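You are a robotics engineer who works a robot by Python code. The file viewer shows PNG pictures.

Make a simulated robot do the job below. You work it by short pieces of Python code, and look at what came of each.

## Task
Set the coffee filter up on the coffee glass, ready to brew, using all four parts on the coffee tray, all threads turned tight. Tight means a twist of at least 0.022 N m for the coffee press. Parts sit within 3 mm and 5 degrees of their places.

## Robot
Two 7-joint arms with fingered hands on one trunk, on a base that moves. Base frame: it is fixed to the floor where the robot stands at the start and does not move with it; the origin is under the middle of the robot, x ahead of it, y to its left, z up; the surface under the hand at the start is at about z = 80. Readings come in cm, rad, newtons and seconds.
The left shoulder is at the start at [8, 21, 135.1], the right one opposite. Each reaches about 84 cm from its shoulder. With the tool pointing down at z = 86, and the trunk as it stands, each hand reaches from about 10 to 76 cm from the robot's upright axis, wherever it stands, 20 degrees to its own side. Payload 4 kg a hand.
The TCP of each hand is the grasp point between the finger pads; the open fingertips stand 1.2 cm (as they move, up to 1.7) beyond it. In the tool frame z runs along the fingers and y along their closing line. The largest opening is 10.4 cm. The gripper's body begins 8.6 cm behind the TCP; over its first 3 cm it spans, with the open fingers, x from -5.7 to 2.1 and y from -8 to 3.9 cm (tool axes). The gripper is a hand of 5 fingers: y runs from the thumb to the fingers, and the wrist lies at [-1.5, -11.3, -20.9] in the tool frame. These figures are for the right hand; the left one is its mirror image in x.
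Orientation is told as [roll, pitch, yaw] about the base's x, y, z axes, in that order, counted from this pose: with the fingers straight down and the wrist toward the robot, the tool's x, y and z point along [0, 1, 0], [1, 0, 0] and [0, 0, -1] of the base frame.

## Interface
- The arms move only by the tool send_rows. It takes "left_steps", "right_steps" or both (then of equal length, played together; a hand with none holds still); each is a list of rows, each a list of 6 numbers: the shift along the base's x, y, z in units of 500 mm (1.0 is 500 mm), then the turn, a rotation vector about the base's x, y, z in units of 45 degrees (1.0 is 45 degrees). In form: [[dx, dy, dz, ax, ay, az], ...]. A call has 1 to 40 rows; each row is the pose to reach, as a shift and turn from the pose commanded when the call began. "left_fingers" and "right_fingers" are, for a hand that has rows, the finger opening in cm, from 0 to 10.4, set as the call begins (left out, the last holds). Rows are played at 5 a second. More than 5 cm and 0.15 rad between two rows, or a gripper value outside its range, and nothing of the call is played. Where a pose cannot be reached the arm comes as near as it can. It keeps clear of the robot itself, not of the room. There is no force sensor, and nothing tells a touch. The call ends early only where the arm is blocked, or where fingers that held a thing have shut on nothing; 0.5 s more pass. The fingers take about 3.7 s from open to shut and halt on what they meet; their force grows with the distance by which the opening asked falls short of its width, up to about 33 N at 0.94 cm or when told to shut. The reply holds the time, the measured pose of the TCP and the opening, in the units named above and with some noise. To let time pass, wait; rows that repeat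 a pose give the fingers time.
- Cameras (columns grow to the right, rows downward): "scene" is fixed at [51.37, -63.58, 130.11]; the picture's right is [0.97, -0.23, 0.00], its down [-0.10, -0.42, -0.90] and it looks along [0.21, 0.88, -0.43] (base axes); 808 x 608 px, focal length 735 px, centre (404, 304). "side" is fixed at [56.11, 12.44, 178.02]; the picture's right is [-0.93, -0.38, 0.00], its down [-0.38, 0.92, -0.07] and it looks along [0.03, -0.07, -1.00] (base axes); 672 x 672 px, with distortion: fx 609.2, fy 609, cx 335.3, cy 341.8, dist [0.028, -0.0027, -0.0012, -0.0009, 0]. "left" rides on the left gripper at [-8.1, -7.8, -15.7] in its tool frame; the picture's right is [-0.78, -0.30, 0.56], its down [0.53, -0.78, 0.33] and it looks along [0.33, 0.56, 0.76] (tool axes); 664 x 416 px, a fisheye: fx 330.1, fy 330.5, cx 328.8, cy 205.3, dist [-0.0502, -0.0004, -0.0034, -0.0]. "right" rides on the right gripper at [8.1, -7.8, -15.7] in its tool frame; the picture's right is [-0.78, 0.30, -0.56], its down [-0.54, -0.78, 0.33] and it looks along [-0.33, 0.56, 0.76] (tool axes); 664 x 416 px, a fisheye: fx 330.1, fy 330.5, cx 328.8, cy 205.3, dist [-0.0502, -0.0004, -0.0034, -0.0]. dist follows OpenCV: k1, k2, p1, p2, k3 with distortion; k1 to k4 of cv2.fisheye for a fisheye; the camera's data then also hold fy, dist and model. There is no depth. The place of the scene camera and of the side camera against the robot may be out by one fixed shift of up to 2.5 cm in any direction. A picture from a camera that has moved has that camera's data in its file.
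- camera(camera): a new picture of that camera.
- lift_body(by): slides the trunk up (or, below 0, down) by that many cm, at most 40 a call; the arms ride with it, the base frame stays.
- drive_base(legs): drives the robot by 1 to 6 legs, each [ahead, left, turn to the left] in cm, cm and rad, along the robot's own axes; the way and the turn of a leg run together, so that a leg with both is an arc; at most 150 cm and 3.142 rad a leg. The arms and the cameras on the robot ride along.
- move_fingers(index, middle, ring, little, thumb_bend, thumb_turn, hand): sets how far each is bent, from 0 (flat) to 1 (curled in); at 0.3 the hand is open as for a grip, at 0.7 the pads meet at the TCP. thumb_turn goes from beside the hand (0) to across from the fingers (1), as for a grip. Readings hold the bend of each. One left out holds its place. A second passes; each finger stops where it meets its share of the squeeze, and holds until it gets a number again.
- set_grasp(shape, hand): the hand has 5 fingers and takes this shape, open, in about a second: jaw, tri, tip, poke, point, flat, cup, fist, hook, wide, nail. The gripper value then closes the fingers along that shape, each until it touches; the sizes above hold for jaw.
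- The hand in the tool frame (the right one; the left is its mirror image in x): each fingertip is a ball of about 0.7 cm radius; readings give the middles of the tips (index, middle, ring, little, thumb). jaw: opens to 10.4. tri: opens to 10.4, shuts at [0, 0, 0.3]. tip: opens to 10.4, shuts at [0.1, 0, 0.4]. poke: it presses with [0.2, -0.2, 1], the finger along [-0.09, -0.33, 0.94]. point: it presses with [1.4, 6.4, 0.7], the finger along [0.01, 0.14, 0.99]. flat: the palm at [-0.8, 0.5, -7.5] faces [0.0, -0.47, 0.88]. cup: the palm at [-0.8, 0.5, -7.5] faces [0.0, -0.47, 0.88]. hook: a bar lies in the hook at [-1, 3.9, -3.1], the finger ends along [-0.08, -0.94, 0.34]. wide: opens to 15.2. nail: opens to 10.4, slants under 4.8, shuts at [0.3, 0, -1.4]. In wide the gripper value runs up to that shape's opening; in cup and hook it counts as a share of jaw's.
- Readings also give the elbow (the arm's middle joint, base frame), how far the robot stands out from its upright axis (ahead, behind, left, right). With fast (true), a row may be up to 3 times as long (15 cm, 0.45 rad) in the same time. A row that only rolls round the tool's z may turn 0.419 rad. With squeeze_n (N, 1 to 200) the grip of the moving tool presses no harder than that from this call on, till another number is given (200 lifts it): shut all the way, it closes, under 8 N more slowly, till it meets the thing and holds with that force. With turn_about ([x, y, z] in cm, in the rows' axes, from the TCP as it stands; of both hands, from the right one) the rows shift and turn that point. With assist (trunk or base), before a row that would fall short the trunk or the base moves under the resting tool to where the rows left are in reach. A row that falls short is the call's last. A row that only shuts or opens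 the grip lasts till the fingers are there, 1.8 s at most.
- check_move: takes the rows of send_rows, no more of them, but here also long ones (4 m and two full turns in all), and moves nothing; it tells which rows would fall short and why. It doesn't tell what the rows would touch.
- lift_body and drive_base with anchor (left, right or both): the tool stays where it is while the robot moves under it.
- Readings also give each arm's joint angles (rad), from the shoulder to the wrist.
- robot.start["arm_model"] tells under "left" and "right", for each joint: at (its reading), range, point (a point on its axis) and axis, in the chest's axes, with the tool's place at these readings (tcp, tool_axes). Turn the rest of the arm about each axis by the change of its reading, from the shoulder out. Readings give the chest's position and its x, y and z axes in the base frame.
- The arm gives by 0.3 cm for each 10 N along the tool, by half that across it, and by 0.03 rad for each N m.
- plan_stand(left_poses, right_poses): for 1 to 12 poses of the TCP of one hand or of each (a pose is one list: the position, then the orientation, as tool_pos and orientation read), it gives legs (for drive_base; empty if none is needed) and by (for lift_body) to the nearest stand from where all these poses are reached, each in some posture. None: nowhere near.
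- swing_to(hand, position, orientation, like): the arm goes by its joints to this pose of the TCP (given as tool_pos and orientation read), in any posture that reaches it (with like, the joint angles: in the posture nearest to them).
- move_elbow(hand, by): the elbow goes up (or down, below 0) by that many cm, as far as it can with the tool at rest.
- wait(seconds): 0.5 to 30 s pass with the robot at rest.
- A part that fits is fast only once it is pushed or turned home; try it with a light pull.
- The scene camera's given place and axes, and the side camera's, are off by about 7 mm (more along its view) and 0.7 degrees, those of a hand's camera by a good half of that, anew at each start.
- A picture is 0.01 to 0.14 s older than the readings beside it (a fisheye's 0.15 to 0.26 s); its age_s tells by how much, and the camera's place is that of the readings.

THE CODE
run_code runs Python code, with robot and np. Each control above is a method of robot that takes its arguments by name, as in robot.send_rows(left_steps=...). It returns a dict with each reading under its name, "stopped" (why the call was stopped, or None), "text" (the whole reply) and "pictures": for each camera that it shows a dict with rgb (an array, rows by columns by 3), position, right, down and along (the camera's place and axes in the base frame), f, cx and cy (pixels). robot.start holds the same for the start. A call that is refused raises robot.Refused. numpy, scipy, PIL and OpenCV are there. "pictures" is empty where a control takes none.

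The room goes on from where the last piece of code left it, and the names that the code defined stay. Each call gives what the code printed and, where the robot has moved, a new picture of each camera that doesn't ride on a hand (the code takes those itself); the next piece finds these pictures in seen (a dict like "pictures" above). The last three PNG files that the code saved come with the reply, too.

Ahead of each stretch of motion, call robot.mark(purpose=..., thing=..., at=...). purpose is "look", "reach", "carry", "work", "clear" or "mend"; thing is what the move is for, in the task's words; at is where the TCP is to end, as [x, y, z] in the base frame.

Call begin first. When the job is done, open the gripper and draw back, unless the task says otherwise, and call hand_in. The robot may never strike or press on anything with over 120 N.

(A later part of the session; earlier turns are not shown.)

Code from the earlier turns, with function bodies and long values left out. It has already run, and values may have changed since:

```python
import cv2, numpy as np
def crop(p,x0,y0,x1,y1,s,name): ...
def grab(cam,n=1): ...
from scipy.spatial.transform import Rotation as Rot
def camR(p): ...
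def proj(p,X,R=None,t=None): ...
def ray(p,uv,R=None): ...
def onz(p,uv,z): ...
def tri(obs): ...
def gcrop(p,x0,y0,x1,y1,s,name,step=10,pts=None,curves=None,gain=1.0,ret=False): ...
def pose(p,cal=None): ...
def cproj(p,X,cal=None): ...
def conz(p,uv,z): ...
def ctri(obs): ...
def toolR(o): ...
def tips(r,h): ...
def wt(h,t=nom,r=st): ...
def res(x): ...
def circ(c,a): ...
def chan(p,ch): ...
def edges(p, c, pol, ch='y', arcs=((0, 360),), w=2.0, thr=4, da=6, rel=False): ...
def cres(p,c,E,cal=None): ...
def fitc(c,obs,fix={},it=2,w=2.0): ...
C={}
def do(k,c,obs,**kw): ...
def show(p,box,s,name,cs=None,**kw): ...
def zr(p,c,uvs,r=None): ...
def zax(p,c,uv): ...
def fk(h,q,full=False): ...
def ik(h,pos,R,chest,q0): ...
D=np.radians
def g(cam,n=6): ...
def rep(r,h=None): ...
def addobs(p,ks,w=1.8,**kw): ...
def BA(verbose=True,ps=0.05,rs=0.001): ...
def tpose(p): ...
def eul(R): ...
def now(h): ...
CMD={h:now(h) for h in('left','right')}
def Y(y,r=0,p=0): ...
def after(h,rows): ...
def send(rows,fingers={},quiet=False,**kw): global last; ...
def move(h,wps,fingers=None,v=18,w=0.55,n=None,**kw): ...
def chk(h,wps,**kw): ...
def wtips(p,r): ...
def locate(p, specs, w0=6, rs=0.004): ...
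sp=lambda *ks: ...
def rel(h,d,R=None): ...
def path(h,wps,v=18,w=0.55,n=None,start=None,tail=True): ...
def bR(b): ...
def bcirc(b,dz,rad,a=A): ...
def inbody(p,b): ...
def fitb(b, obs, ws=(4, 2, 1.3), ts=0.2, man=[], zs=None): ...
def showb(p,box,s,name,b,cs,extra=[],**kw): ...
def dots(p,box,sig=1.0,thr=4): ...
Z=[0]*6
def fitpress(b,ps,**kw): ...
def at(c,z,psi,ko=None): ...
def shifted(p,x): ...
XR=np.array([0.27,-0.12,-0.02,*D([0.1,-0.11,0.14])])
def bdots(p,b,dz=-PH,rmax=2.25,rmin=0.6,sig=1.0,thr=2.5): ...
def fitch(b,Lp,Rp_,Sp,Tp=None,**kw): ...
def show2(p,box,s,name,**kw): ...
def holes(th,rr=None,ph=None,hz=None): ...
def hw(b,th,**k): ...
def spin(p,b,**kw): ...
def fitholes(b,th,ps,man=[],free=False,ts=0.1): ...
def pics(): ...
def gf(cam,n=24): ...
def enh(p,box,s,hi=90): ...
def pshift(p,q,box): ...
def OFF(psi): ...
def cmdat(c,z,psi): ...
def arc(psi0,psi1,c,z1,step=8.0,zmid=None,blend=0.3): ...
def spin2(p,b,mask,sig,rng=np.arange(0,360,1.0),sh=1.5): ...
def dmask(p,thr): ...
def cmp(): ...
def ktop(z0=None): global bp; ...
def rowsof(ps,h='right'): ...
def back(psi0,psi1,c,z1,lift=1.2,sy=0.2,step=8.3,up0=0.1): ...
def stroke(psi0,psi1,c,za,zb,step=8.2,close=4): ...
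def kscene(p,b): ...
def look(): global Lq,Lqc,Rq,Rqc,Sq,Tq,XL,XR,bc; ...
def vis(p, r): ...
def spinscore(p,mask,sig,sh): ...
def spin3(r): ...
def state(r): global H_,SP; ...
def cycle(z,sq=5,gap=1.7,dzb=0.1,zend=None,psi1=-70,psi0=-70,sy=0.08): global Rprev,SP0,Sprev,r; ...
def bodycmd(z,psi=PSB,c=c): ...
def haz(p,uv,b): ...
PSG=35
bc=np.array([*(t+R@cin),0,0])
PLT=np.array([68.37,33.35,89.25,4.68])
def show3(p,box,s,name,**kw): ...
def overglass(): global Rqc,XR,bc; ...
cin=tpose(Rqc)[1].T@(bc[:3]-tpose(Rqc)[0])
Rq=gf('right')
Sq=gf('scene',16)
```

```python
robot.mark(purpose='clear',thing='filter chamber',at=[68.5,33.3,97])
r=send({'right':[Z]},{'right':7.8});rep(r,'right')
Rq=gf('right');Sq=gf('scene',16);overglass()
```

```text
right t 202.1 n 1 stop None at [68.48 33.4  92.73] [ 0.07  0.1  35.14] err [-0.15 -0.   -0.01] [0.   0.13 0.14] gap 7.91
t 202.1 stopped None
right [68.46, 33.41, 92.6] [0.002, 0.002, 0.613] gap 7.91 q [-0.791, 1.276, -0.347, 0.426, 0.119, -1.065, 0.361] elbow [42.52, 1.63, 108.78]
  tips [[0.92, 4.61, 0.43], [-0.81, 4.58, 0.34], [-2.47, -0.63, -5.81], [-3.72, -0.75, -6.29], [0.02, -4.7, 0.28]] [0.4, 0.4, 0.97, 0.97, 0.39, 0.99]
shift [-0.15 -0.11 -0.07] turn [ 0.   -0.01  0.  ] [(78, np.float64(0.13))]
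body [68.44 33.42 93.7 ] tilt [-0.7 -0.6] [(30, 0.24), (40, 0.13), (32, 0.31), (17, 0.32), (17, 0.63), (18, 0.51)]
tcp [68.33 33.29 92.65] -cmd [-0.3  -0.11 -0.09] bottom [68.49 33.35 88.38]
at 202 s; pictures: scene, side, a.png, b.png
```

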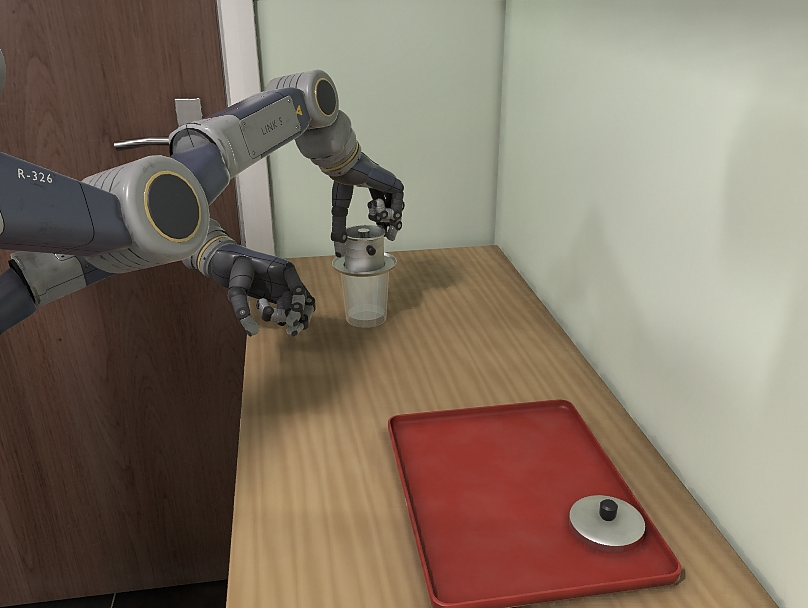

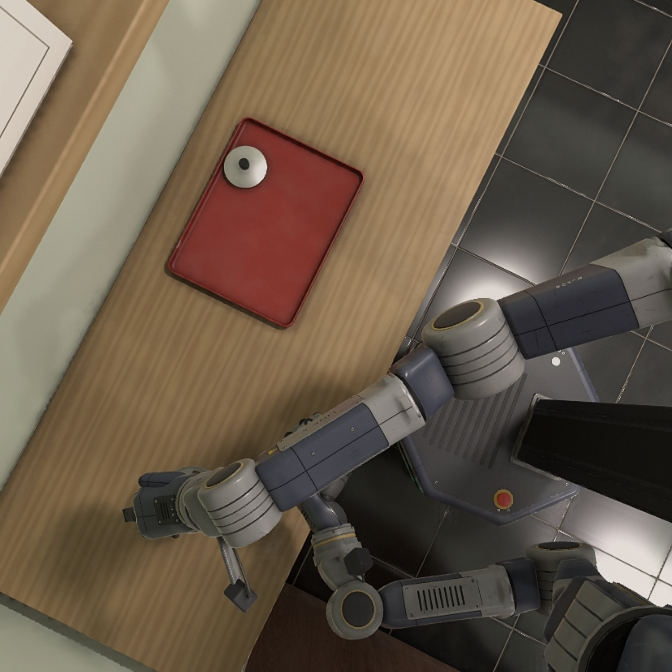

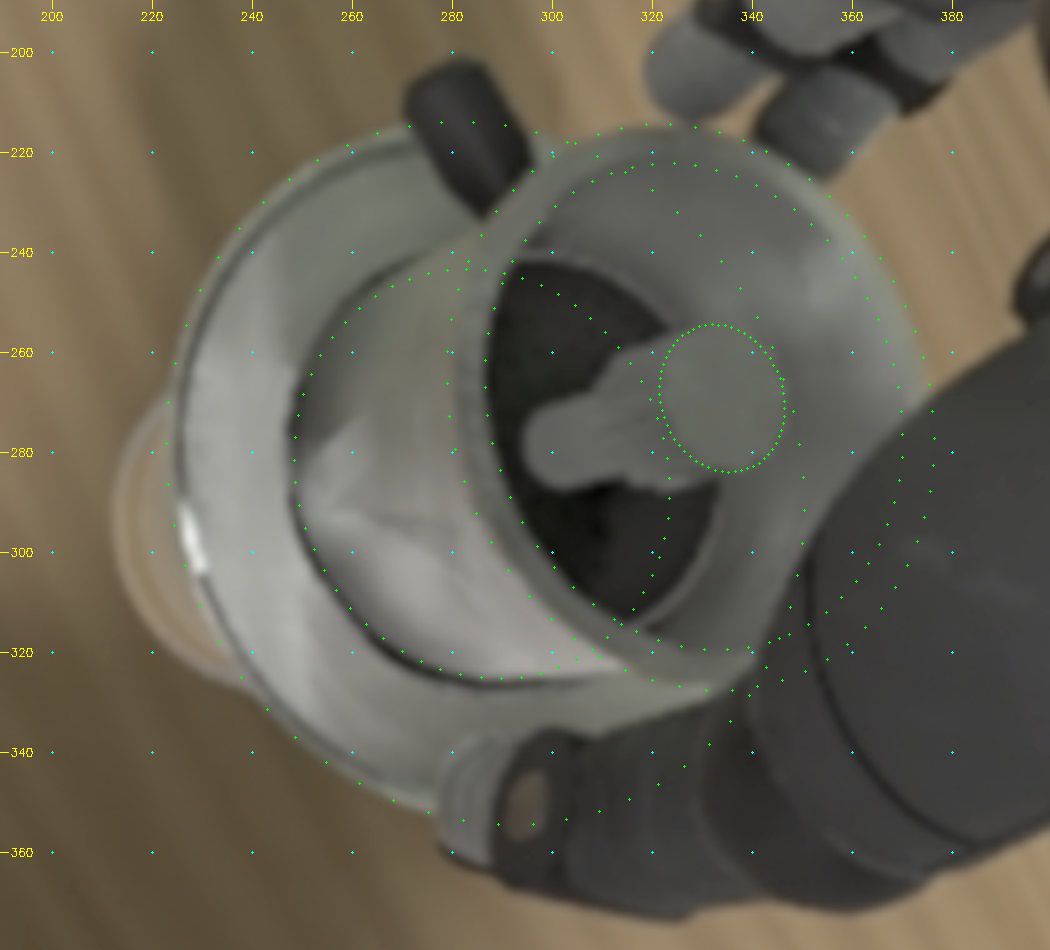

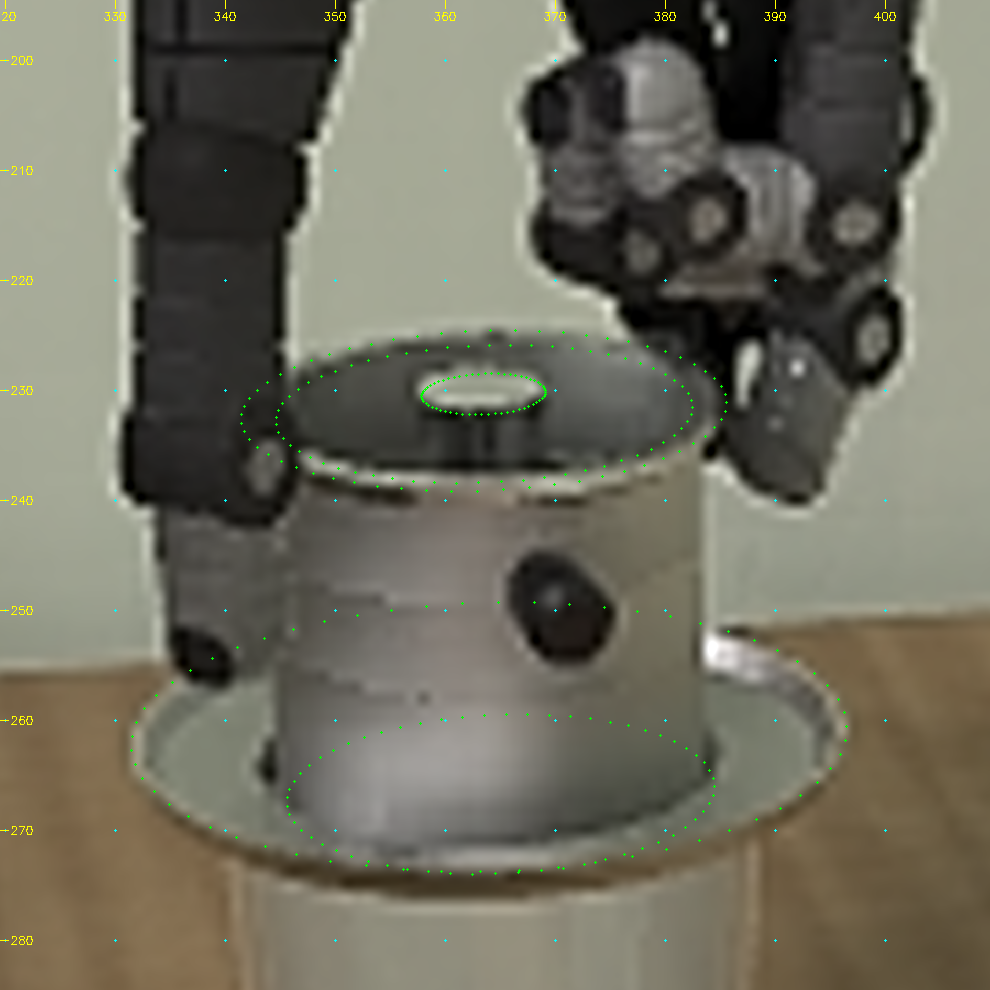

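```python
LD=C['lid'];PSL=20;Rl=Y(PSL)
p=CMD['right'][0]
w1=[(p+[0,0,3.0],Y(PSG)),(p+[0.2,-0.8,4.3],Y(PSG))]
hov=np.array([LD[0],LD[1],84.8])-Rl@[0,0.25,0]
w2=[([72,20,97.5],Y(32)),([81,-12,90],Rl),(hov,Rl)]
chk('right',w1+w2+[(hov-[0,0,2.1],Rl)])
r=move('right',w1,v=8)
robot.mark(purpose='reach',thing='filter lid',at=[LD[0],LD[1],82.85])
r=move('right',w2,fingers=2.8,v=[18,18,10]);rep(r,'right')
Rq=gf('right',8);Sq=gf('scene',16);Tq=gf('side',16);Sg,Tg=Sq,Tq
XR,Rqc=locate(Rq,[(LD,1,dict(da=3))],5,rs=0.002);t,R=tpose(Rqc);print(t,t-CMD['right'][0])
lk=[LD,[*LD[:2],82.9,0.8],[*LD[:2],81.75,0.8]];W=wtips(Rqc,r)
show(Rqc,(230,200,390,360),6,'a.png',cs=lk,pts=cproj(Rqc,W));show(Sq,(550,450,670,570),8,'b.png',cs=lk,pts=cproj(Sq,W))
show3(Tq,(140,455,240,555),9,'c.png',step=10)
```

```text
19 every row is in reach
right fingertips at the last pose, as now bent (base frame): [[85.7, -13.6, 82.2], [86.3, -15.2, 82.2], [81.9, -18.6, 88.4], [82.2, -19.8, 88.9], [77.3, -17.7, 82.3]]
right t 203.3 n 5 stop None at [68.59 32.44 97.13] [ 0.1   0.   35.11] err [-0.24 -0.16  0.09] [0.08 0.06 0.11] gap 7.91
right t 207.9 n 19 stop None at [ 81.56 -15.92  84.9 ] [ 0.12 -0.19 20.04] err [-0.26  0.09  0.1 ] [ 0.18 -0.13  0.04] gap 2.88
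t 207.9 stopped None
right [81.7, -15.9, 84.82] [0.003, -0.004, 0.35] gap 2.88 q [0.126, 0.813, -0.131, 0.993, 0.335, -1.19, -0.386] elbow [42.65, -21.09, 97.05]
  tips [[0.81, 1.98, 0.39], [-0.81, 2.0, 0.44], [-2.49, -0.7, -5.46], [-3.59, -0.74, -6.16], [0.01, -2.22, 0.36]] [0.6, 0.6, 0.95, 0.96, 0.58, 1.0]
shift [ 0.15 -0.17 -0.07] turn [-0.01 -0.01 -0.  ] [(96, np.float64(0.09))]
[ 81.70974328 -16.08783388  84.82823161] [-0.11121353 -0.07480588  0.02823161]
at 208 s; pictures: scene, side, a.png, b.png, c.png
```

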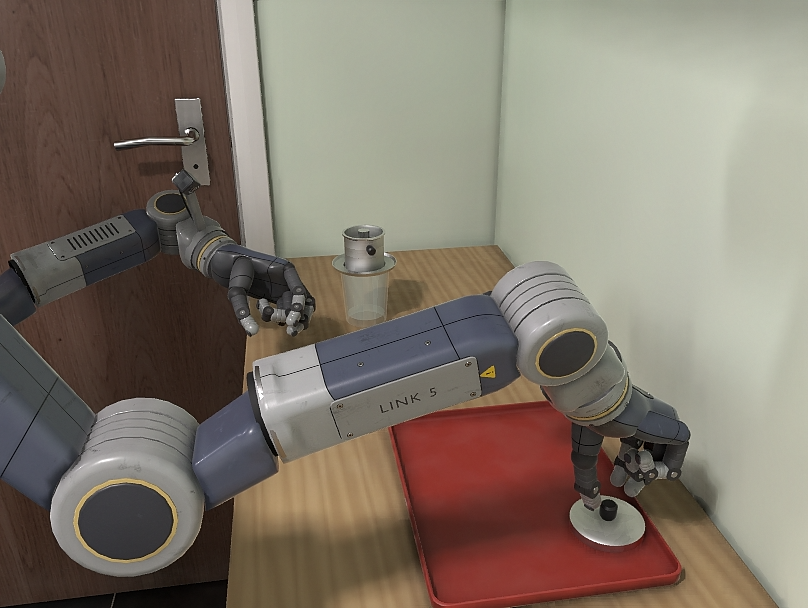

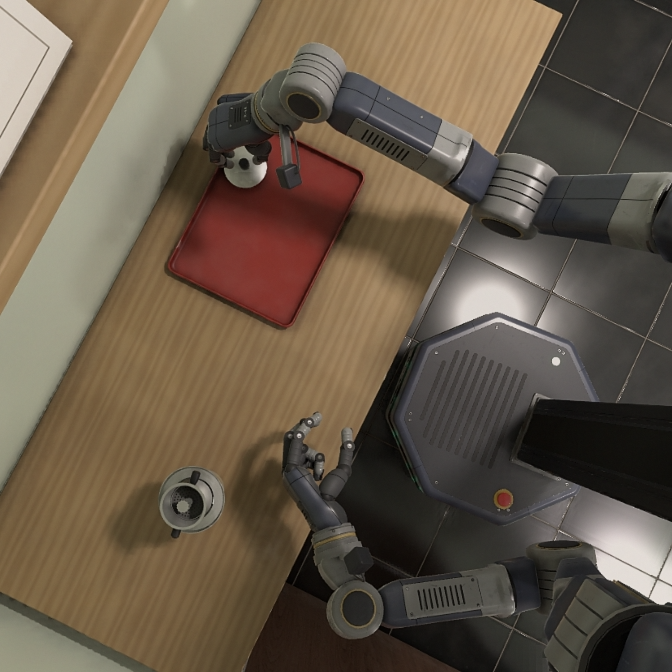

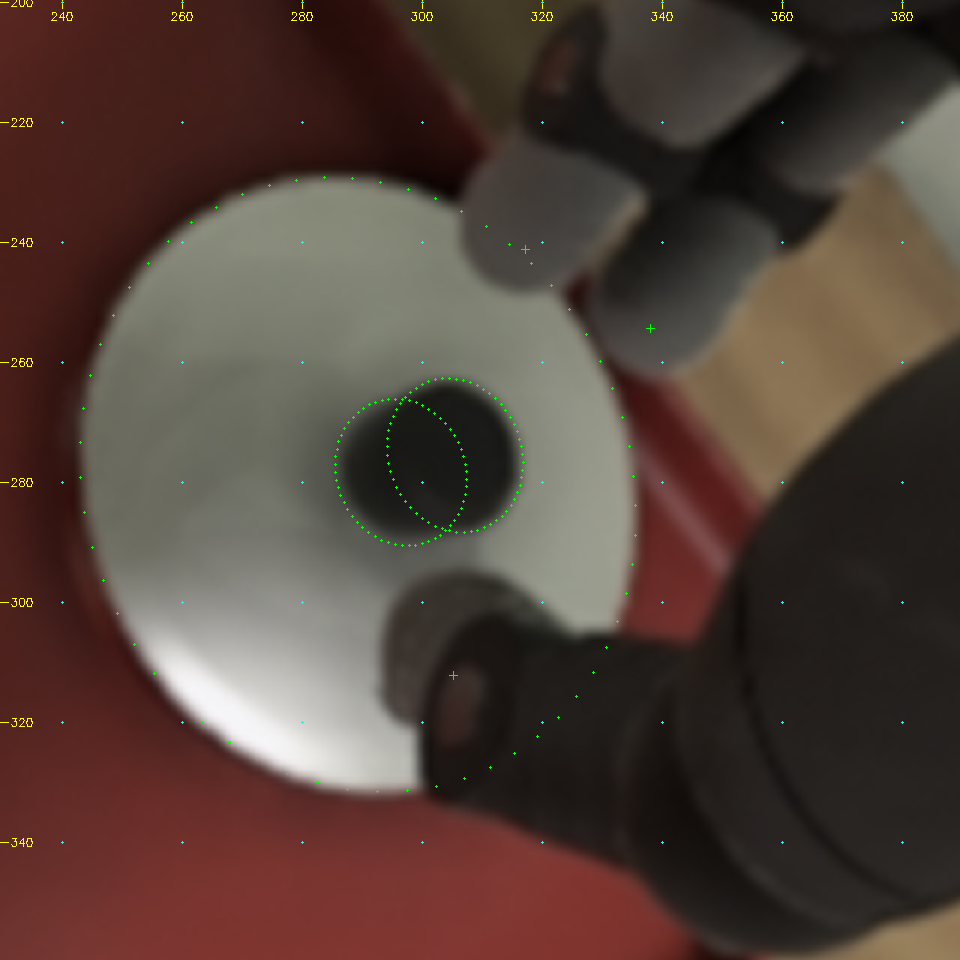

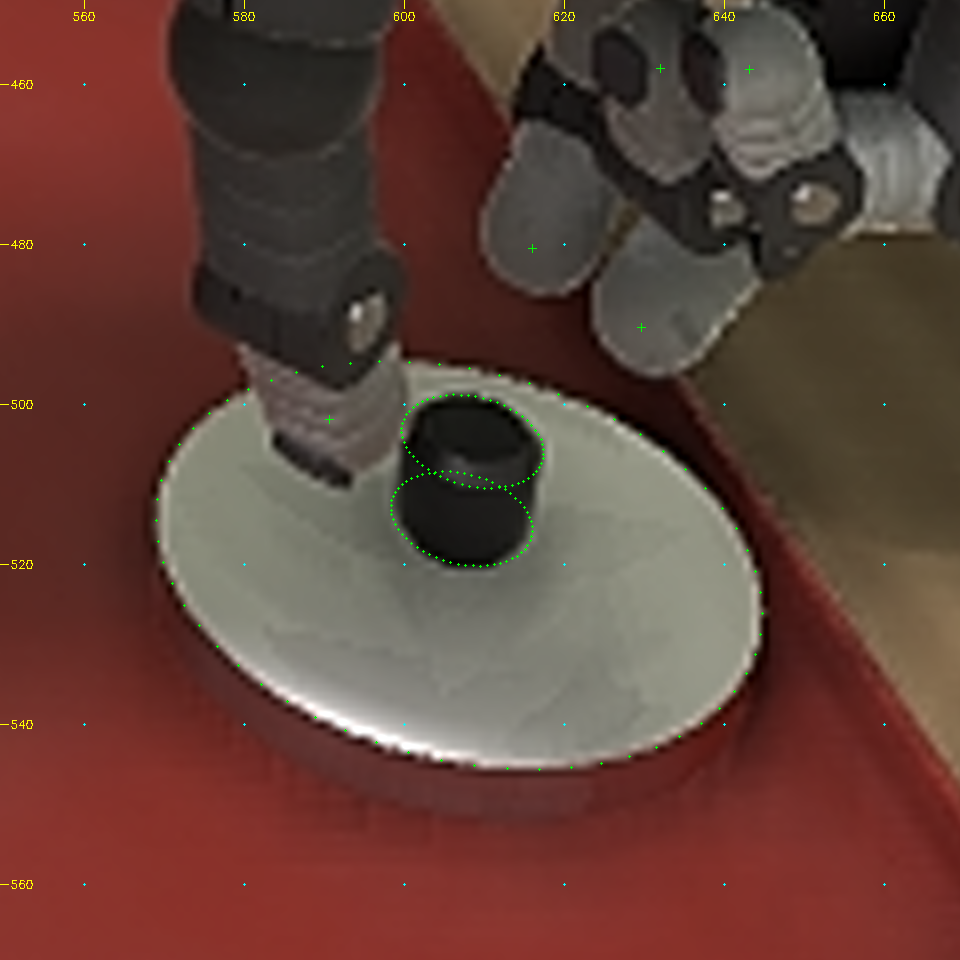

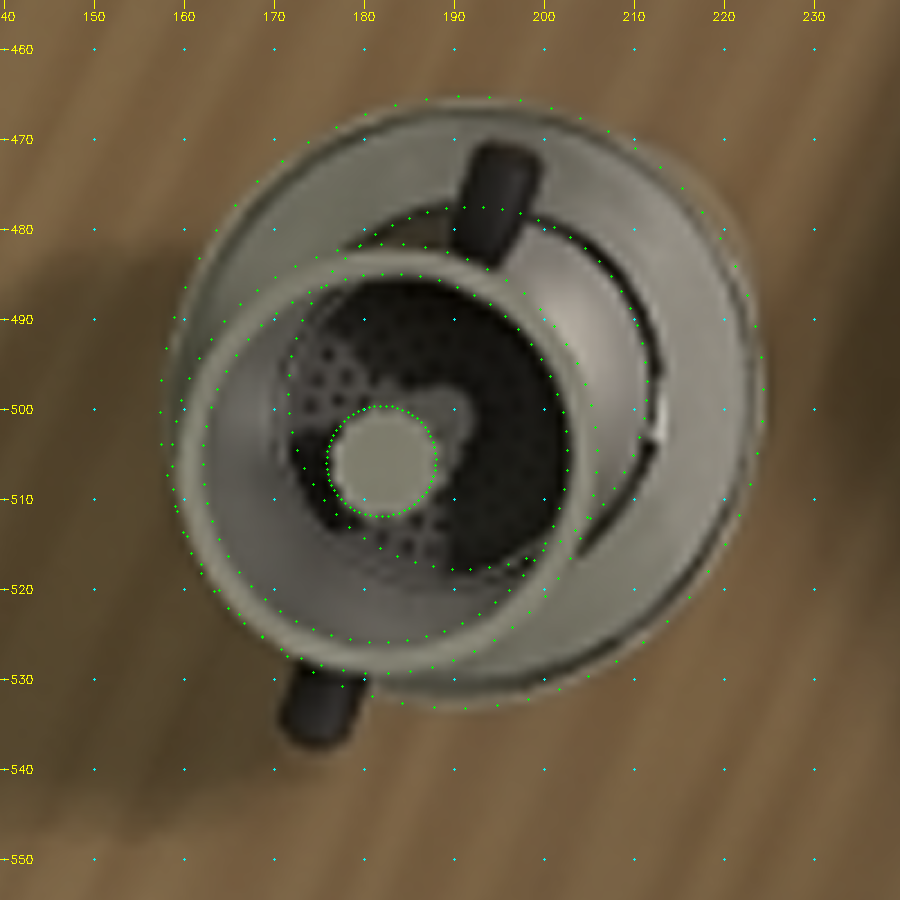

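```python
bc=fitb(bc,[(Tg,0,3.12,1,dict(da=4)),(Tg,-0.05,2.68,-1,dict(da=4)),(Tg,0.2,0.8,1,dict(da=15)),(Sg,0.2,0.8,1,dict(da=20)),(Sg,-0.05,2.68,-1,dict(da=6))],ws=(1.5,1.3),ts=0.01);BCG=bc.copy()
r=move('right',[rel('right',[0.08,0.06,-2.07])],v=4)
Rq=gf('right',6);XR,Rqc=locate(Rq,[(LD,1,dict(da=3))],5,rs=0.002);t,R=tpose(Rqc);k=R.T@(np.array([*LD[:2],82.9])-t);print('knob top in tool',k)
if abs(k[0])<0.25 and abs(k[1]-0.25)<0.3 and k[2]<0.15:
    r=send({'right':[Z]},{'right':0},squeeze_n=8);rep(r,'right')
Rq=gf('right',8);Sq=gf('scene',8);Rqc=shifted(Rq,XR);W=wtips(Rqc,r)
show(Rqc,(230,200,390,360),6,'a.png',cs=lk,pts=cproj(Rqc,W));show(Sq,(550,450,670,570),8,'b.png',cs=lk,pts=cproj(Sq,W))
```

```text
body [68.36 33.42 93.79] tilt [-0.2  0.3] [(78, 0.39), (90, 0.29), (24, 0.19), (18, 0.19), (59, 0.21)]
right t 209.4 n 5 stop None at [ 81.83 -15.85  82.82] [ 0.14 -0.31 20.03] err [-0.07  0.11  0.09] [ 0.23 -0.24  0.03] gap 2.89
shift [ 0.02 -0.1  -0.08] turn [ 0. -0. -0.] [(75, np.float64(0.1))]
knob top in tool [-0.05348297  0.20565252 -0.16024209]
right t 211.1 n 1 stop None at [ 81.8  -15.84  82.8 ] [ 0.14 -0.25 20.04] err [-0.1   0.11  0.07] [ 0.22 -0.19  0.04] gap 1.04
t 211.1 stopped None
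right [81.79, -15.9, 82.74] [0.001, -0.003, 0.35] gap 1.04 q [0.124, 0.796, -0.131, 0.948, 0.339, -1.133, -0.403] elbow [42.18, -20.84, 96.95]
  tips [[0.98, 0.86, 0.38], [-0.85, 1.14, 0.38], [-2.45, -0.7, -5.98], [-3.63, -0.66, -6.68], [-0.01, -1.39, 0.15]] [0.69, 0.67, 0.98, 0.99, 0.65, 1.0]
at 211 s; pictures: scene, side, a.png, b.png
```

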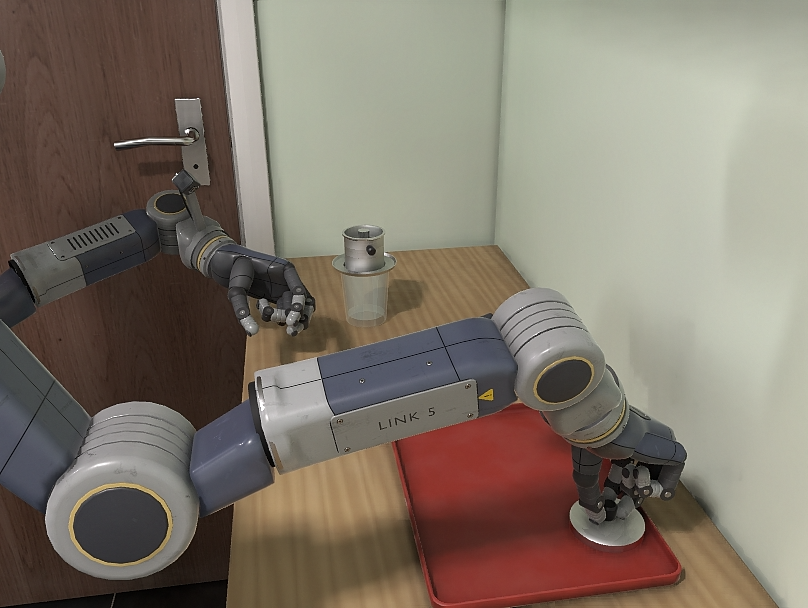

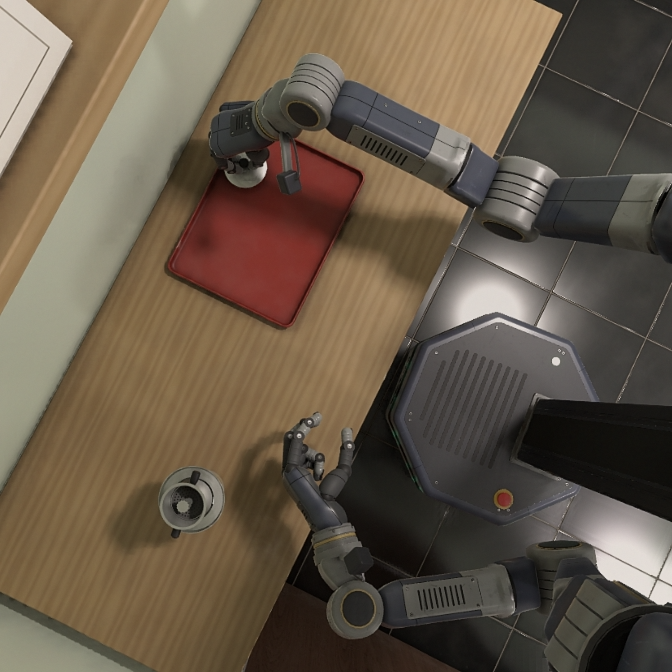

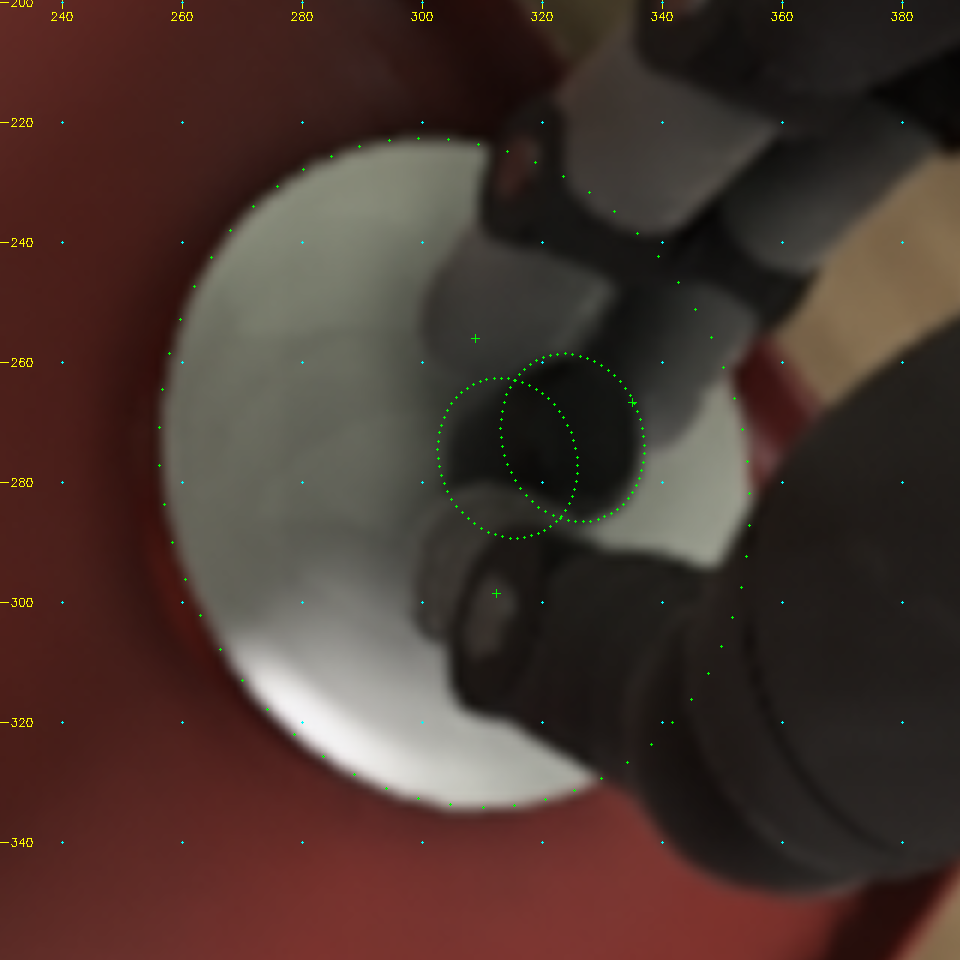

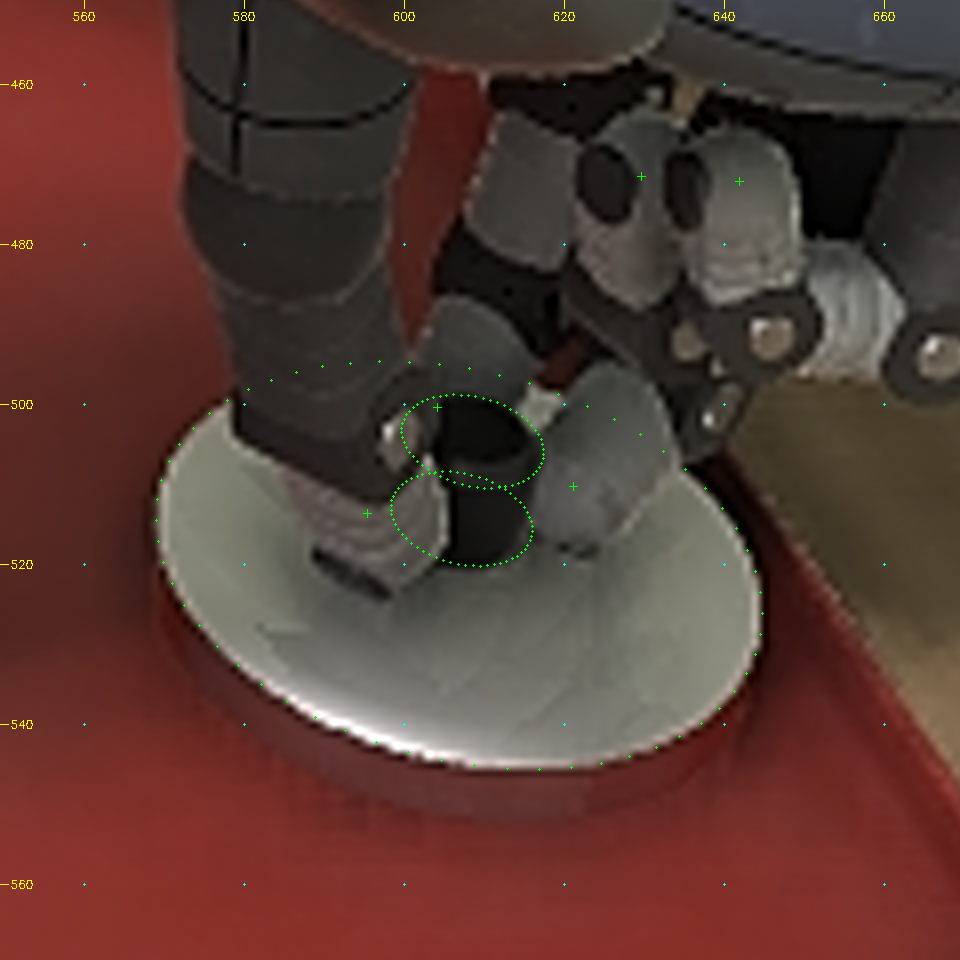

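```python
t,R=tpose(Rqc);lin=R.T@(LD[:3]-t);print(lin)
p=CMD['right'][0]
wps=[(p+[-0.05,0.1,3],Rl),([78.5,-3,95],Y(24)),([69.8,27.5,99.5],Y(33)),([68.44,33.44,96.85],Y(PSG))]
chk('right',wps)
robot.mark(purpose='carry',thing='filter lid onto the filter chamber',at=[68.44,33.44,95.35])
r=move('right',wps,v=[8,18,18,9]);rep(r,'right')
LC=[(0,3.44),(-0.72,3.38),(1.72,0.8)]
def overch():
    global Rq,Sq,Tq,Rqc,bl,XR
    Rq=gf('right',12);Sq=gf('scene',16)
    XR,Rqc=locate(Rq,[(PLT,1,dict(ch='br',da=2,thr=2.5))],5,rs=0.002)
    t,R=tpose(Rqc);b=np.array([*(t+R@lin),0,0])
    bl=fitb(b,[(Rqc,0,3.44,2,dict(da=3,thr=3)),(Sq,-0.72,3.38,2,dict(da=6,rel=True,arcs=((-80,80),)))],ws=(3,2,1.3),ts=0.05)
    print('tcp',t.round(2),'-cmd',(t-CMD['right'][0]).round(2),'lid by hand',b[:3].round(2))
    ex=[PLT,[*BCG[:3],3.12]]
    showb(Rqc,(190,190,400,380),5,'a.png',bl,LC,ex,gain=1.3);showb(Sq,(320,190,410,280),11,'b.png',bl,LC,ex,step=10);gcrop(Sq,320,190,410,280,11,'c.png',10)
overch()
```

```text
[-0.07293001  0.21799257  1.53852038]
19 every row is in reach
right fingertips at the last pose, as now bent (base frame): [[68.5, 34.7, 96.3], [69.7, 33.4, 96.3], [69.2, 31.0, 102.7], [69.8, 30.1, 103.3], [67.3, 32.7, 96.5]]
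right t 216.2 n 21 stop None at [68.35 33.68 96.78] [ 0.27 -0.02 35.12] err [-0.09  0.24 -0.07] [0.23 0.14 0.12] gap 0.79
t 216.2 stopped None
right [68.36, 33.49, 96.67] [0.004, 0.0, 0.613] gap 0.79 q [-0.791, 1.326, -0.332, 0.464, 0.119, -1.15, 0.349] elbow [43.0, 1.57, 110.07]
  tips [[0.98, 0.86, 0.38], [-0.85, 1.14, 0.38], [-2.5, -0.44, -6.61], [-3.76, -0.52, -6.98], [-0.02, -1.33, 0.39]] [0.68, 0.67, 1.0, 1.0, 0.66, 1.0]
shift [-0.21 -0.15  0.15] turn [-0.02  0.01 -0.  ] [(106, np.float64(0.22))]
body [68.28 33.56 95.58] tilt [-3.3  0.6] [(81, 0.31), (26, 0.21)]
tcp [68.14 33.52 96.93] -cmd [-0.3   0.08  0.08] lid by hand [68.35 33.59 95.4 ]
at 216 s; pictures: scene, side, a.png, b.png, c.png
```

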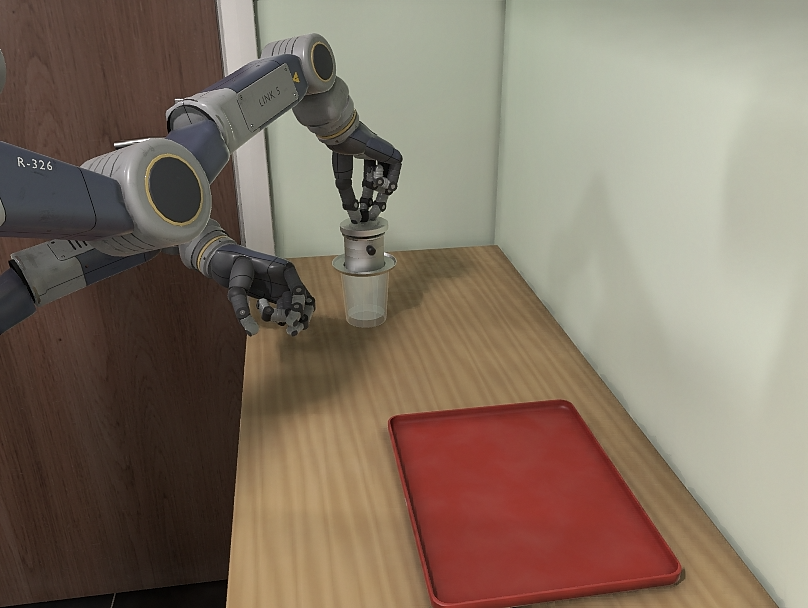

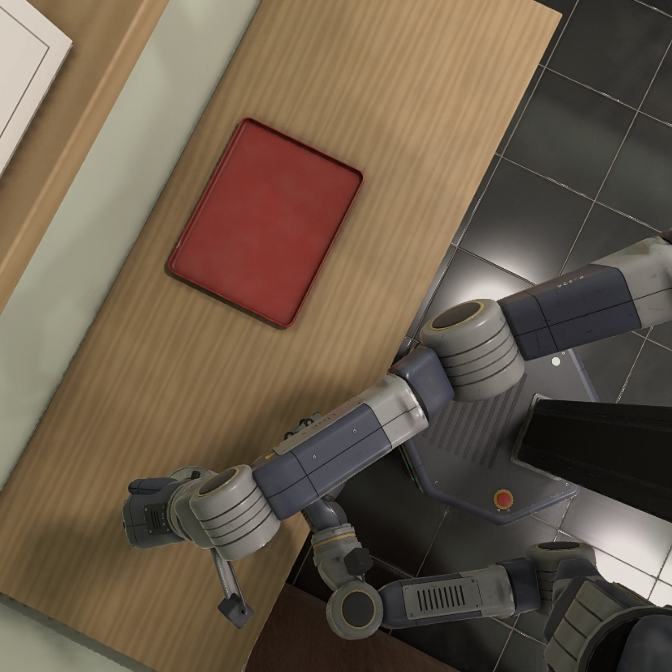

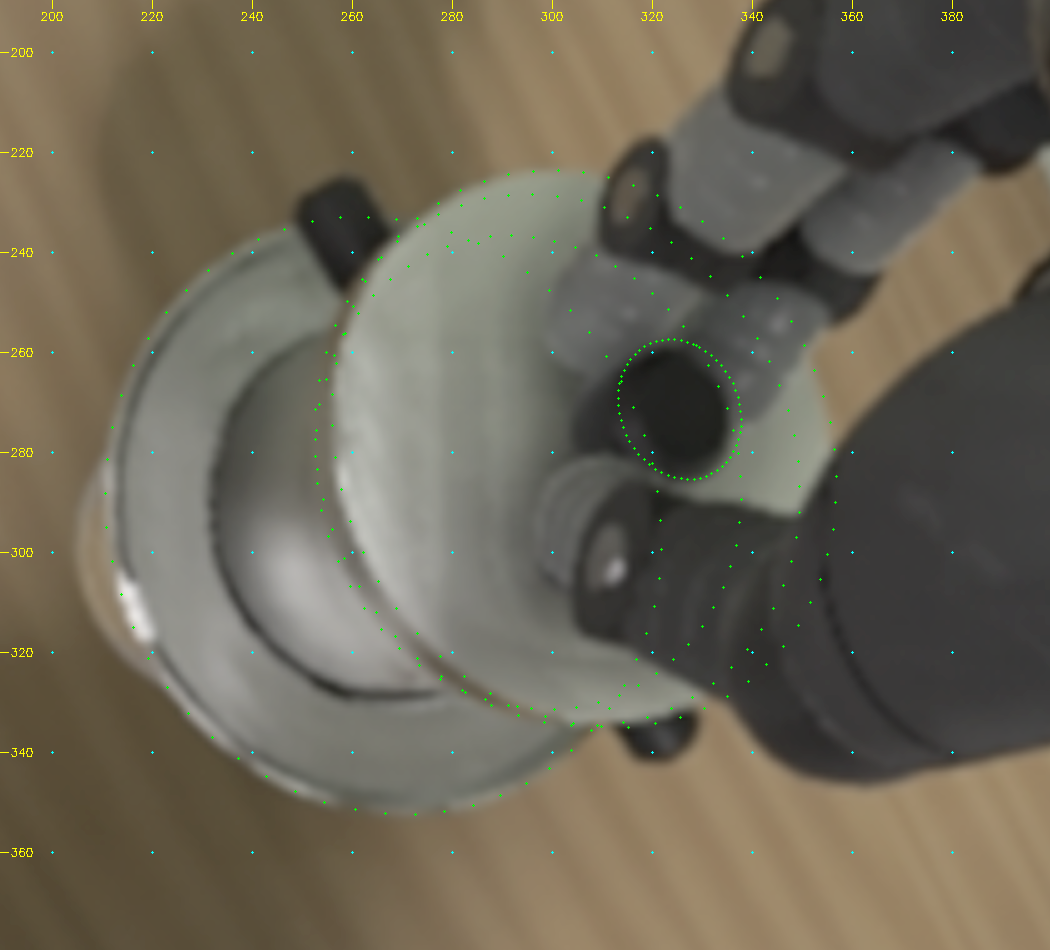

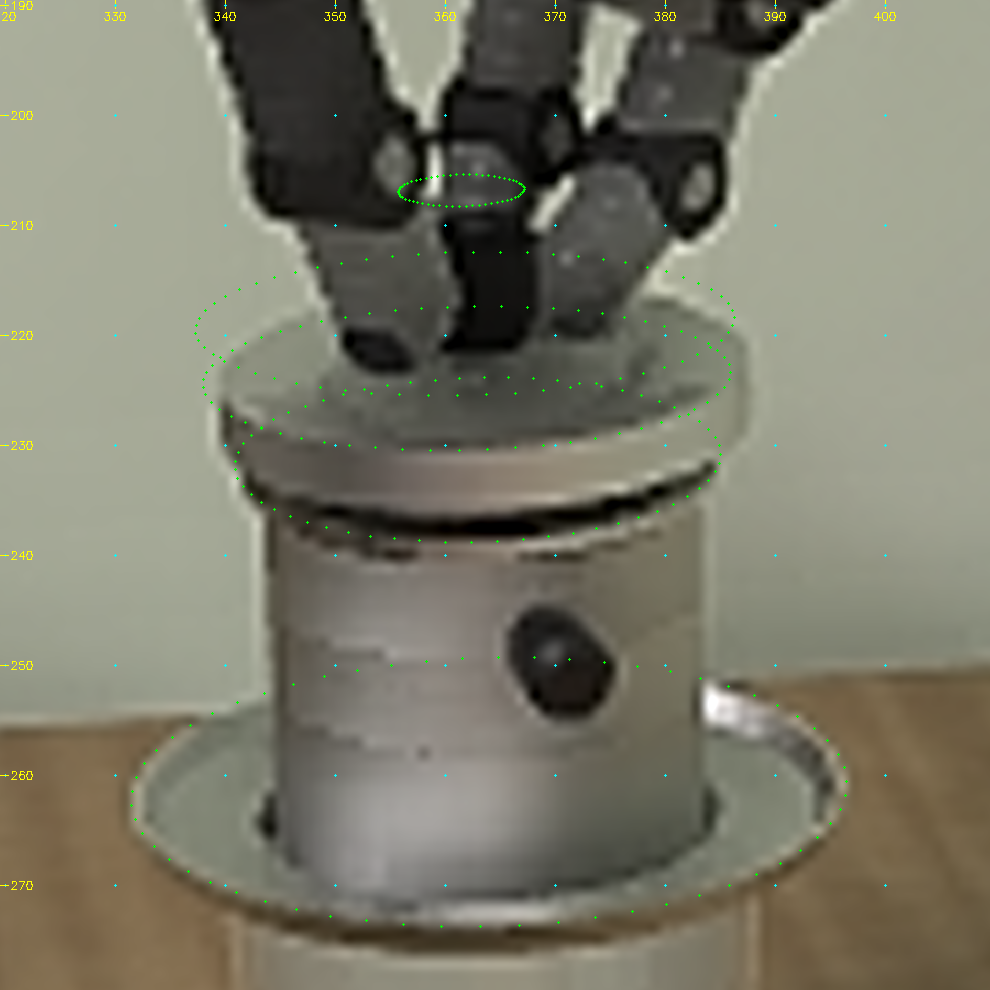

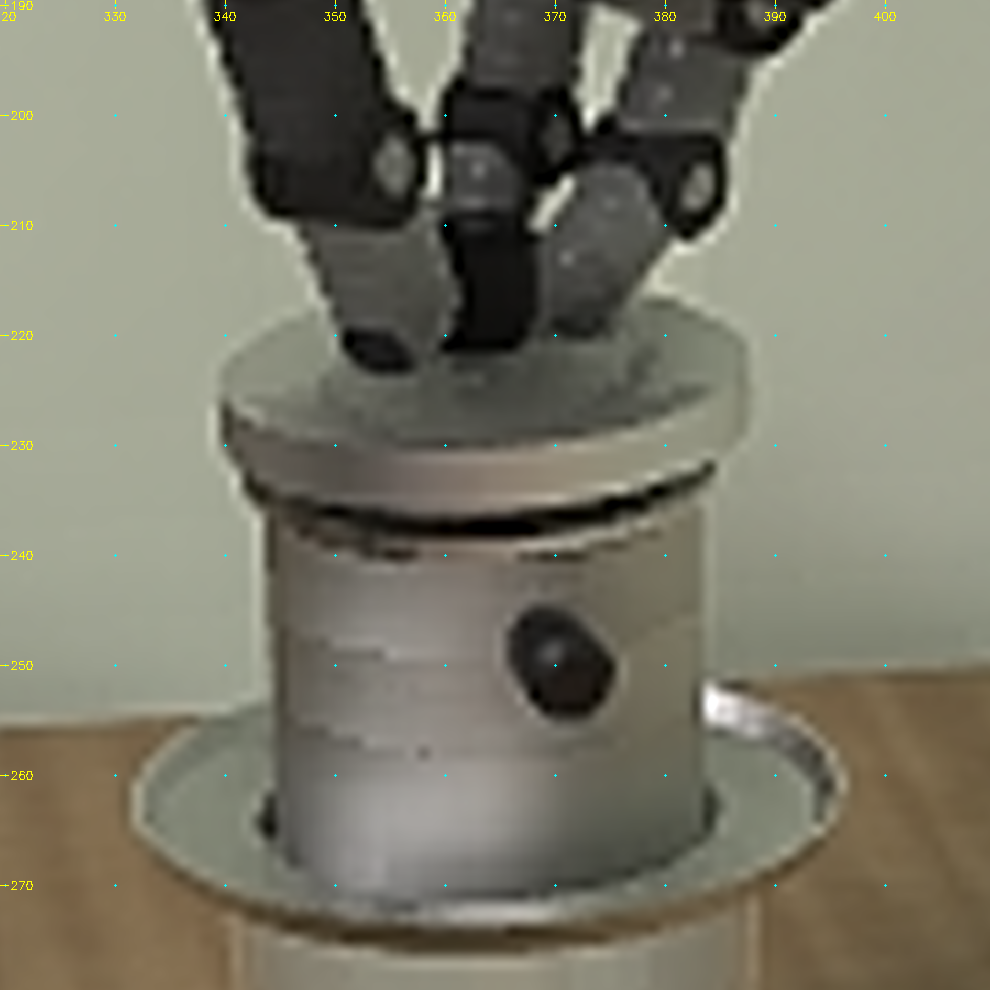

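```python
man=[(Sq,0,3.44,[(339.5,225.5),(350,229.8),(363,230.4),(376,228.3),(387.4,223),(382,217.7),(345,220.5)]),(Sq,-0.75,3.42,[(350,235),(363,236.2),(376,234.2),(339.7,230),(387.5,227)])]
bl=fitb([68.42,33.5,95.05,0,0],[(Rqc,0,3.44,1,dict(da=3,thr=3,ch='br'))],man=man*2,ws=(3,2,1.3),ts=0.1)
print('skirt',bcirc(bl,-0.75,0)[0].round(2))
ex=[PLT,[*BCG[:3],3.12],[*BCG[:2],88.8,2.81]]
hp=[BCG[:3]+[s_*4.45*np.cos(D(93)),s_*4.45*np.sin(D(93)),-1.27] for s_ in(1,-1)]
showb(Rqc,(190,190,400,380),5,'a.png',bl,LC,ex,gain=1.3,pts=cproj(Rqc,hp));showb(Sq,(320,190,410,280),11,'b.png',bl,LC,ex,step=10)
```

```text
body [68.57 33.56 95.02] tilt [-1.3 -3.1] [(44, 0.17), (7, 0.23), (5, 0.61), (7, 0.23), (5, 0.61)]
skirt [68.61 33.54 94.27]
at 216 s; pictures: a.png, b.png
```

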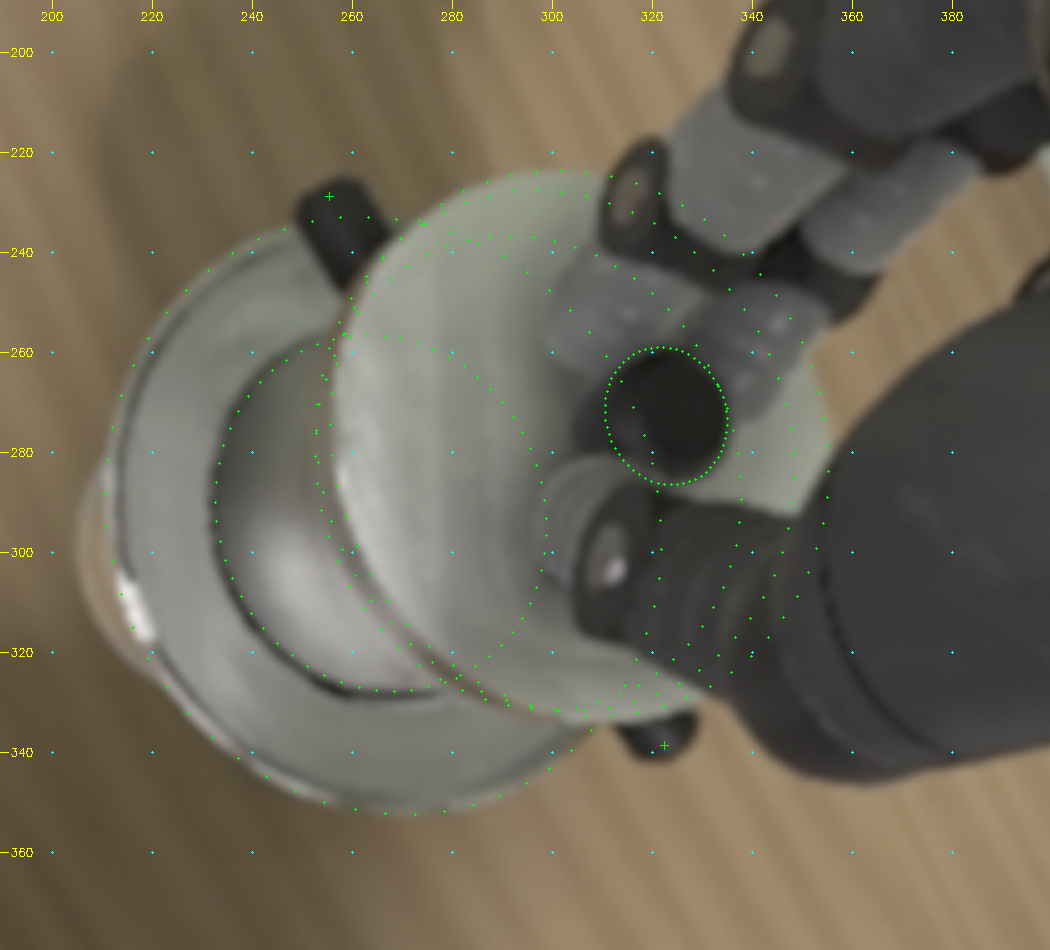

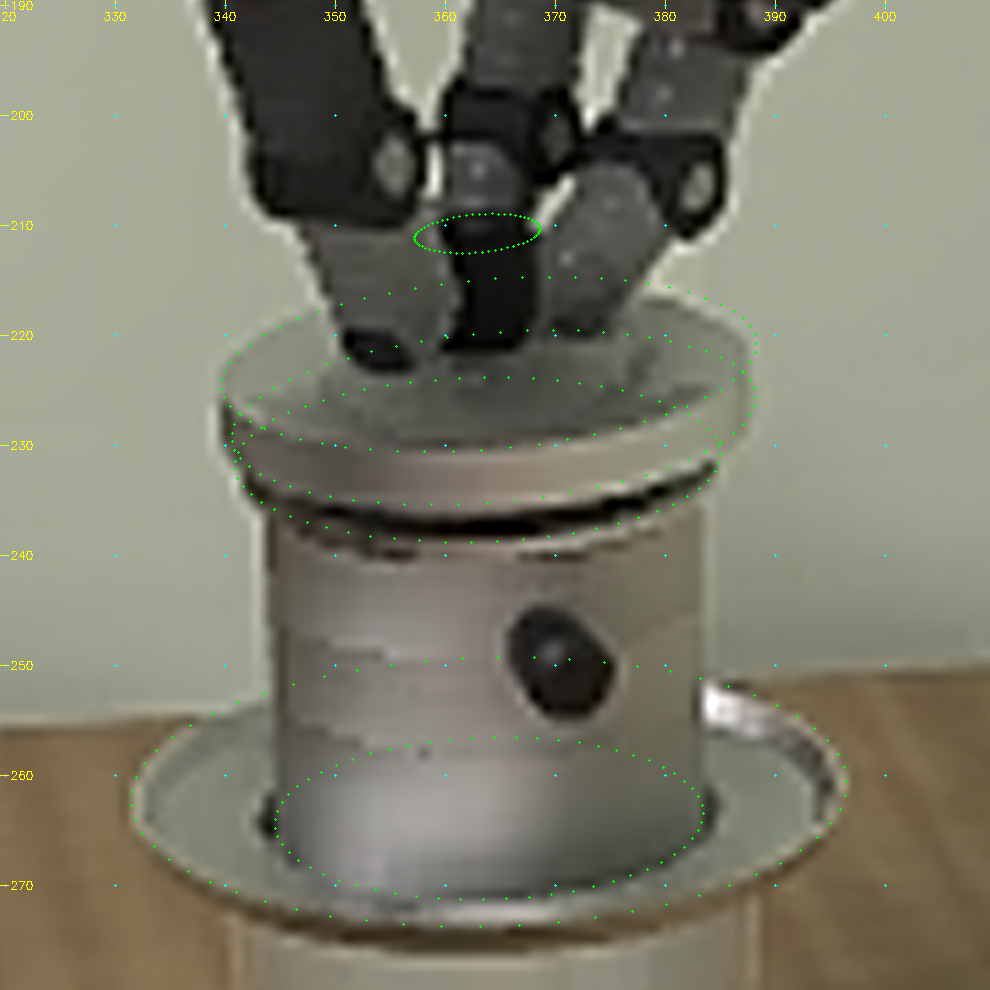

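```python
t,R=tpose(Rqc);lin=R.T@(bl[:3]-[0.06,0,0]-t)
Rn=Rot.from_rotvec(D([0.5,2.2,0])).as_matrix()@Y(PSG)
r=move('right',[rel('right',[-0.06,-0.17,-0.4],Rn)],v=1.5)
def overch():
    global Rq,Sq,Rqc,bl,XR
    Rq=gf('right',12);Sq=gf('scene',16)
    XR,Rqc=locate(Rq,[(PLT,1,dict(ch='br',da=2,thr=2.5))],5,rs=0.002)
    t,R=tpose(Rqc);b=np.array([*(t+R@lin),0,0])
    bl=fitb(b,[(Rqc,0,3.44,1,dict(da=3,thr=3,ch='br')),(Sq,-0.8,3.42,1,dict(da=6,rel=True,arcs=((-70,70),))),(Sq,-0.4,3.43,2,dict(da=3,rel=True,arcs=((-96,-83),(84,97))))],ws=(2,1.5,1.3),ts=0.05)
    print('tcp',t.round(2),'-cmd',(t-CMD['right'][0]).round(2),'lid by hand',b[:3].round(2))
    ex=[PLT,[*BCG[:3],3.12]]
    showb(Rqc,(190,190,400,380),5,'a.png',bl,LC,ex,gain=1.3);showb(Sq,(320,190,410,280),11,'b.png',bl,LC,ex,step=10);gcrop(Sq,320,190,410,280,11,'c.png',10)
overch()
```

```text
right t 217.6 n 4 stop None at [68.25 33.31 96.55] [ 1.66  1.43 35.1 ] err [-0.13  0.04  0.1 ] [ 0.03 -0.08  0.08] gap 0.79
shift [-0.15 -0.19 -0.04] turn [-0.01  0.   -0.  ] [(101, np.float64(0.22))]
body [68.34 33.17 94.85] tilt [-1.1  0.8] [(34, 0.19), (18, 0.26), (10, 0.29)]
tcp [68.1  33.13 96.52] -cmd [-0.28 -0.14  0.07] lid by hand [68.41 33.17 94.59]
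at 218 s; pictures: scene, side, a.png, b.png, c.png
```

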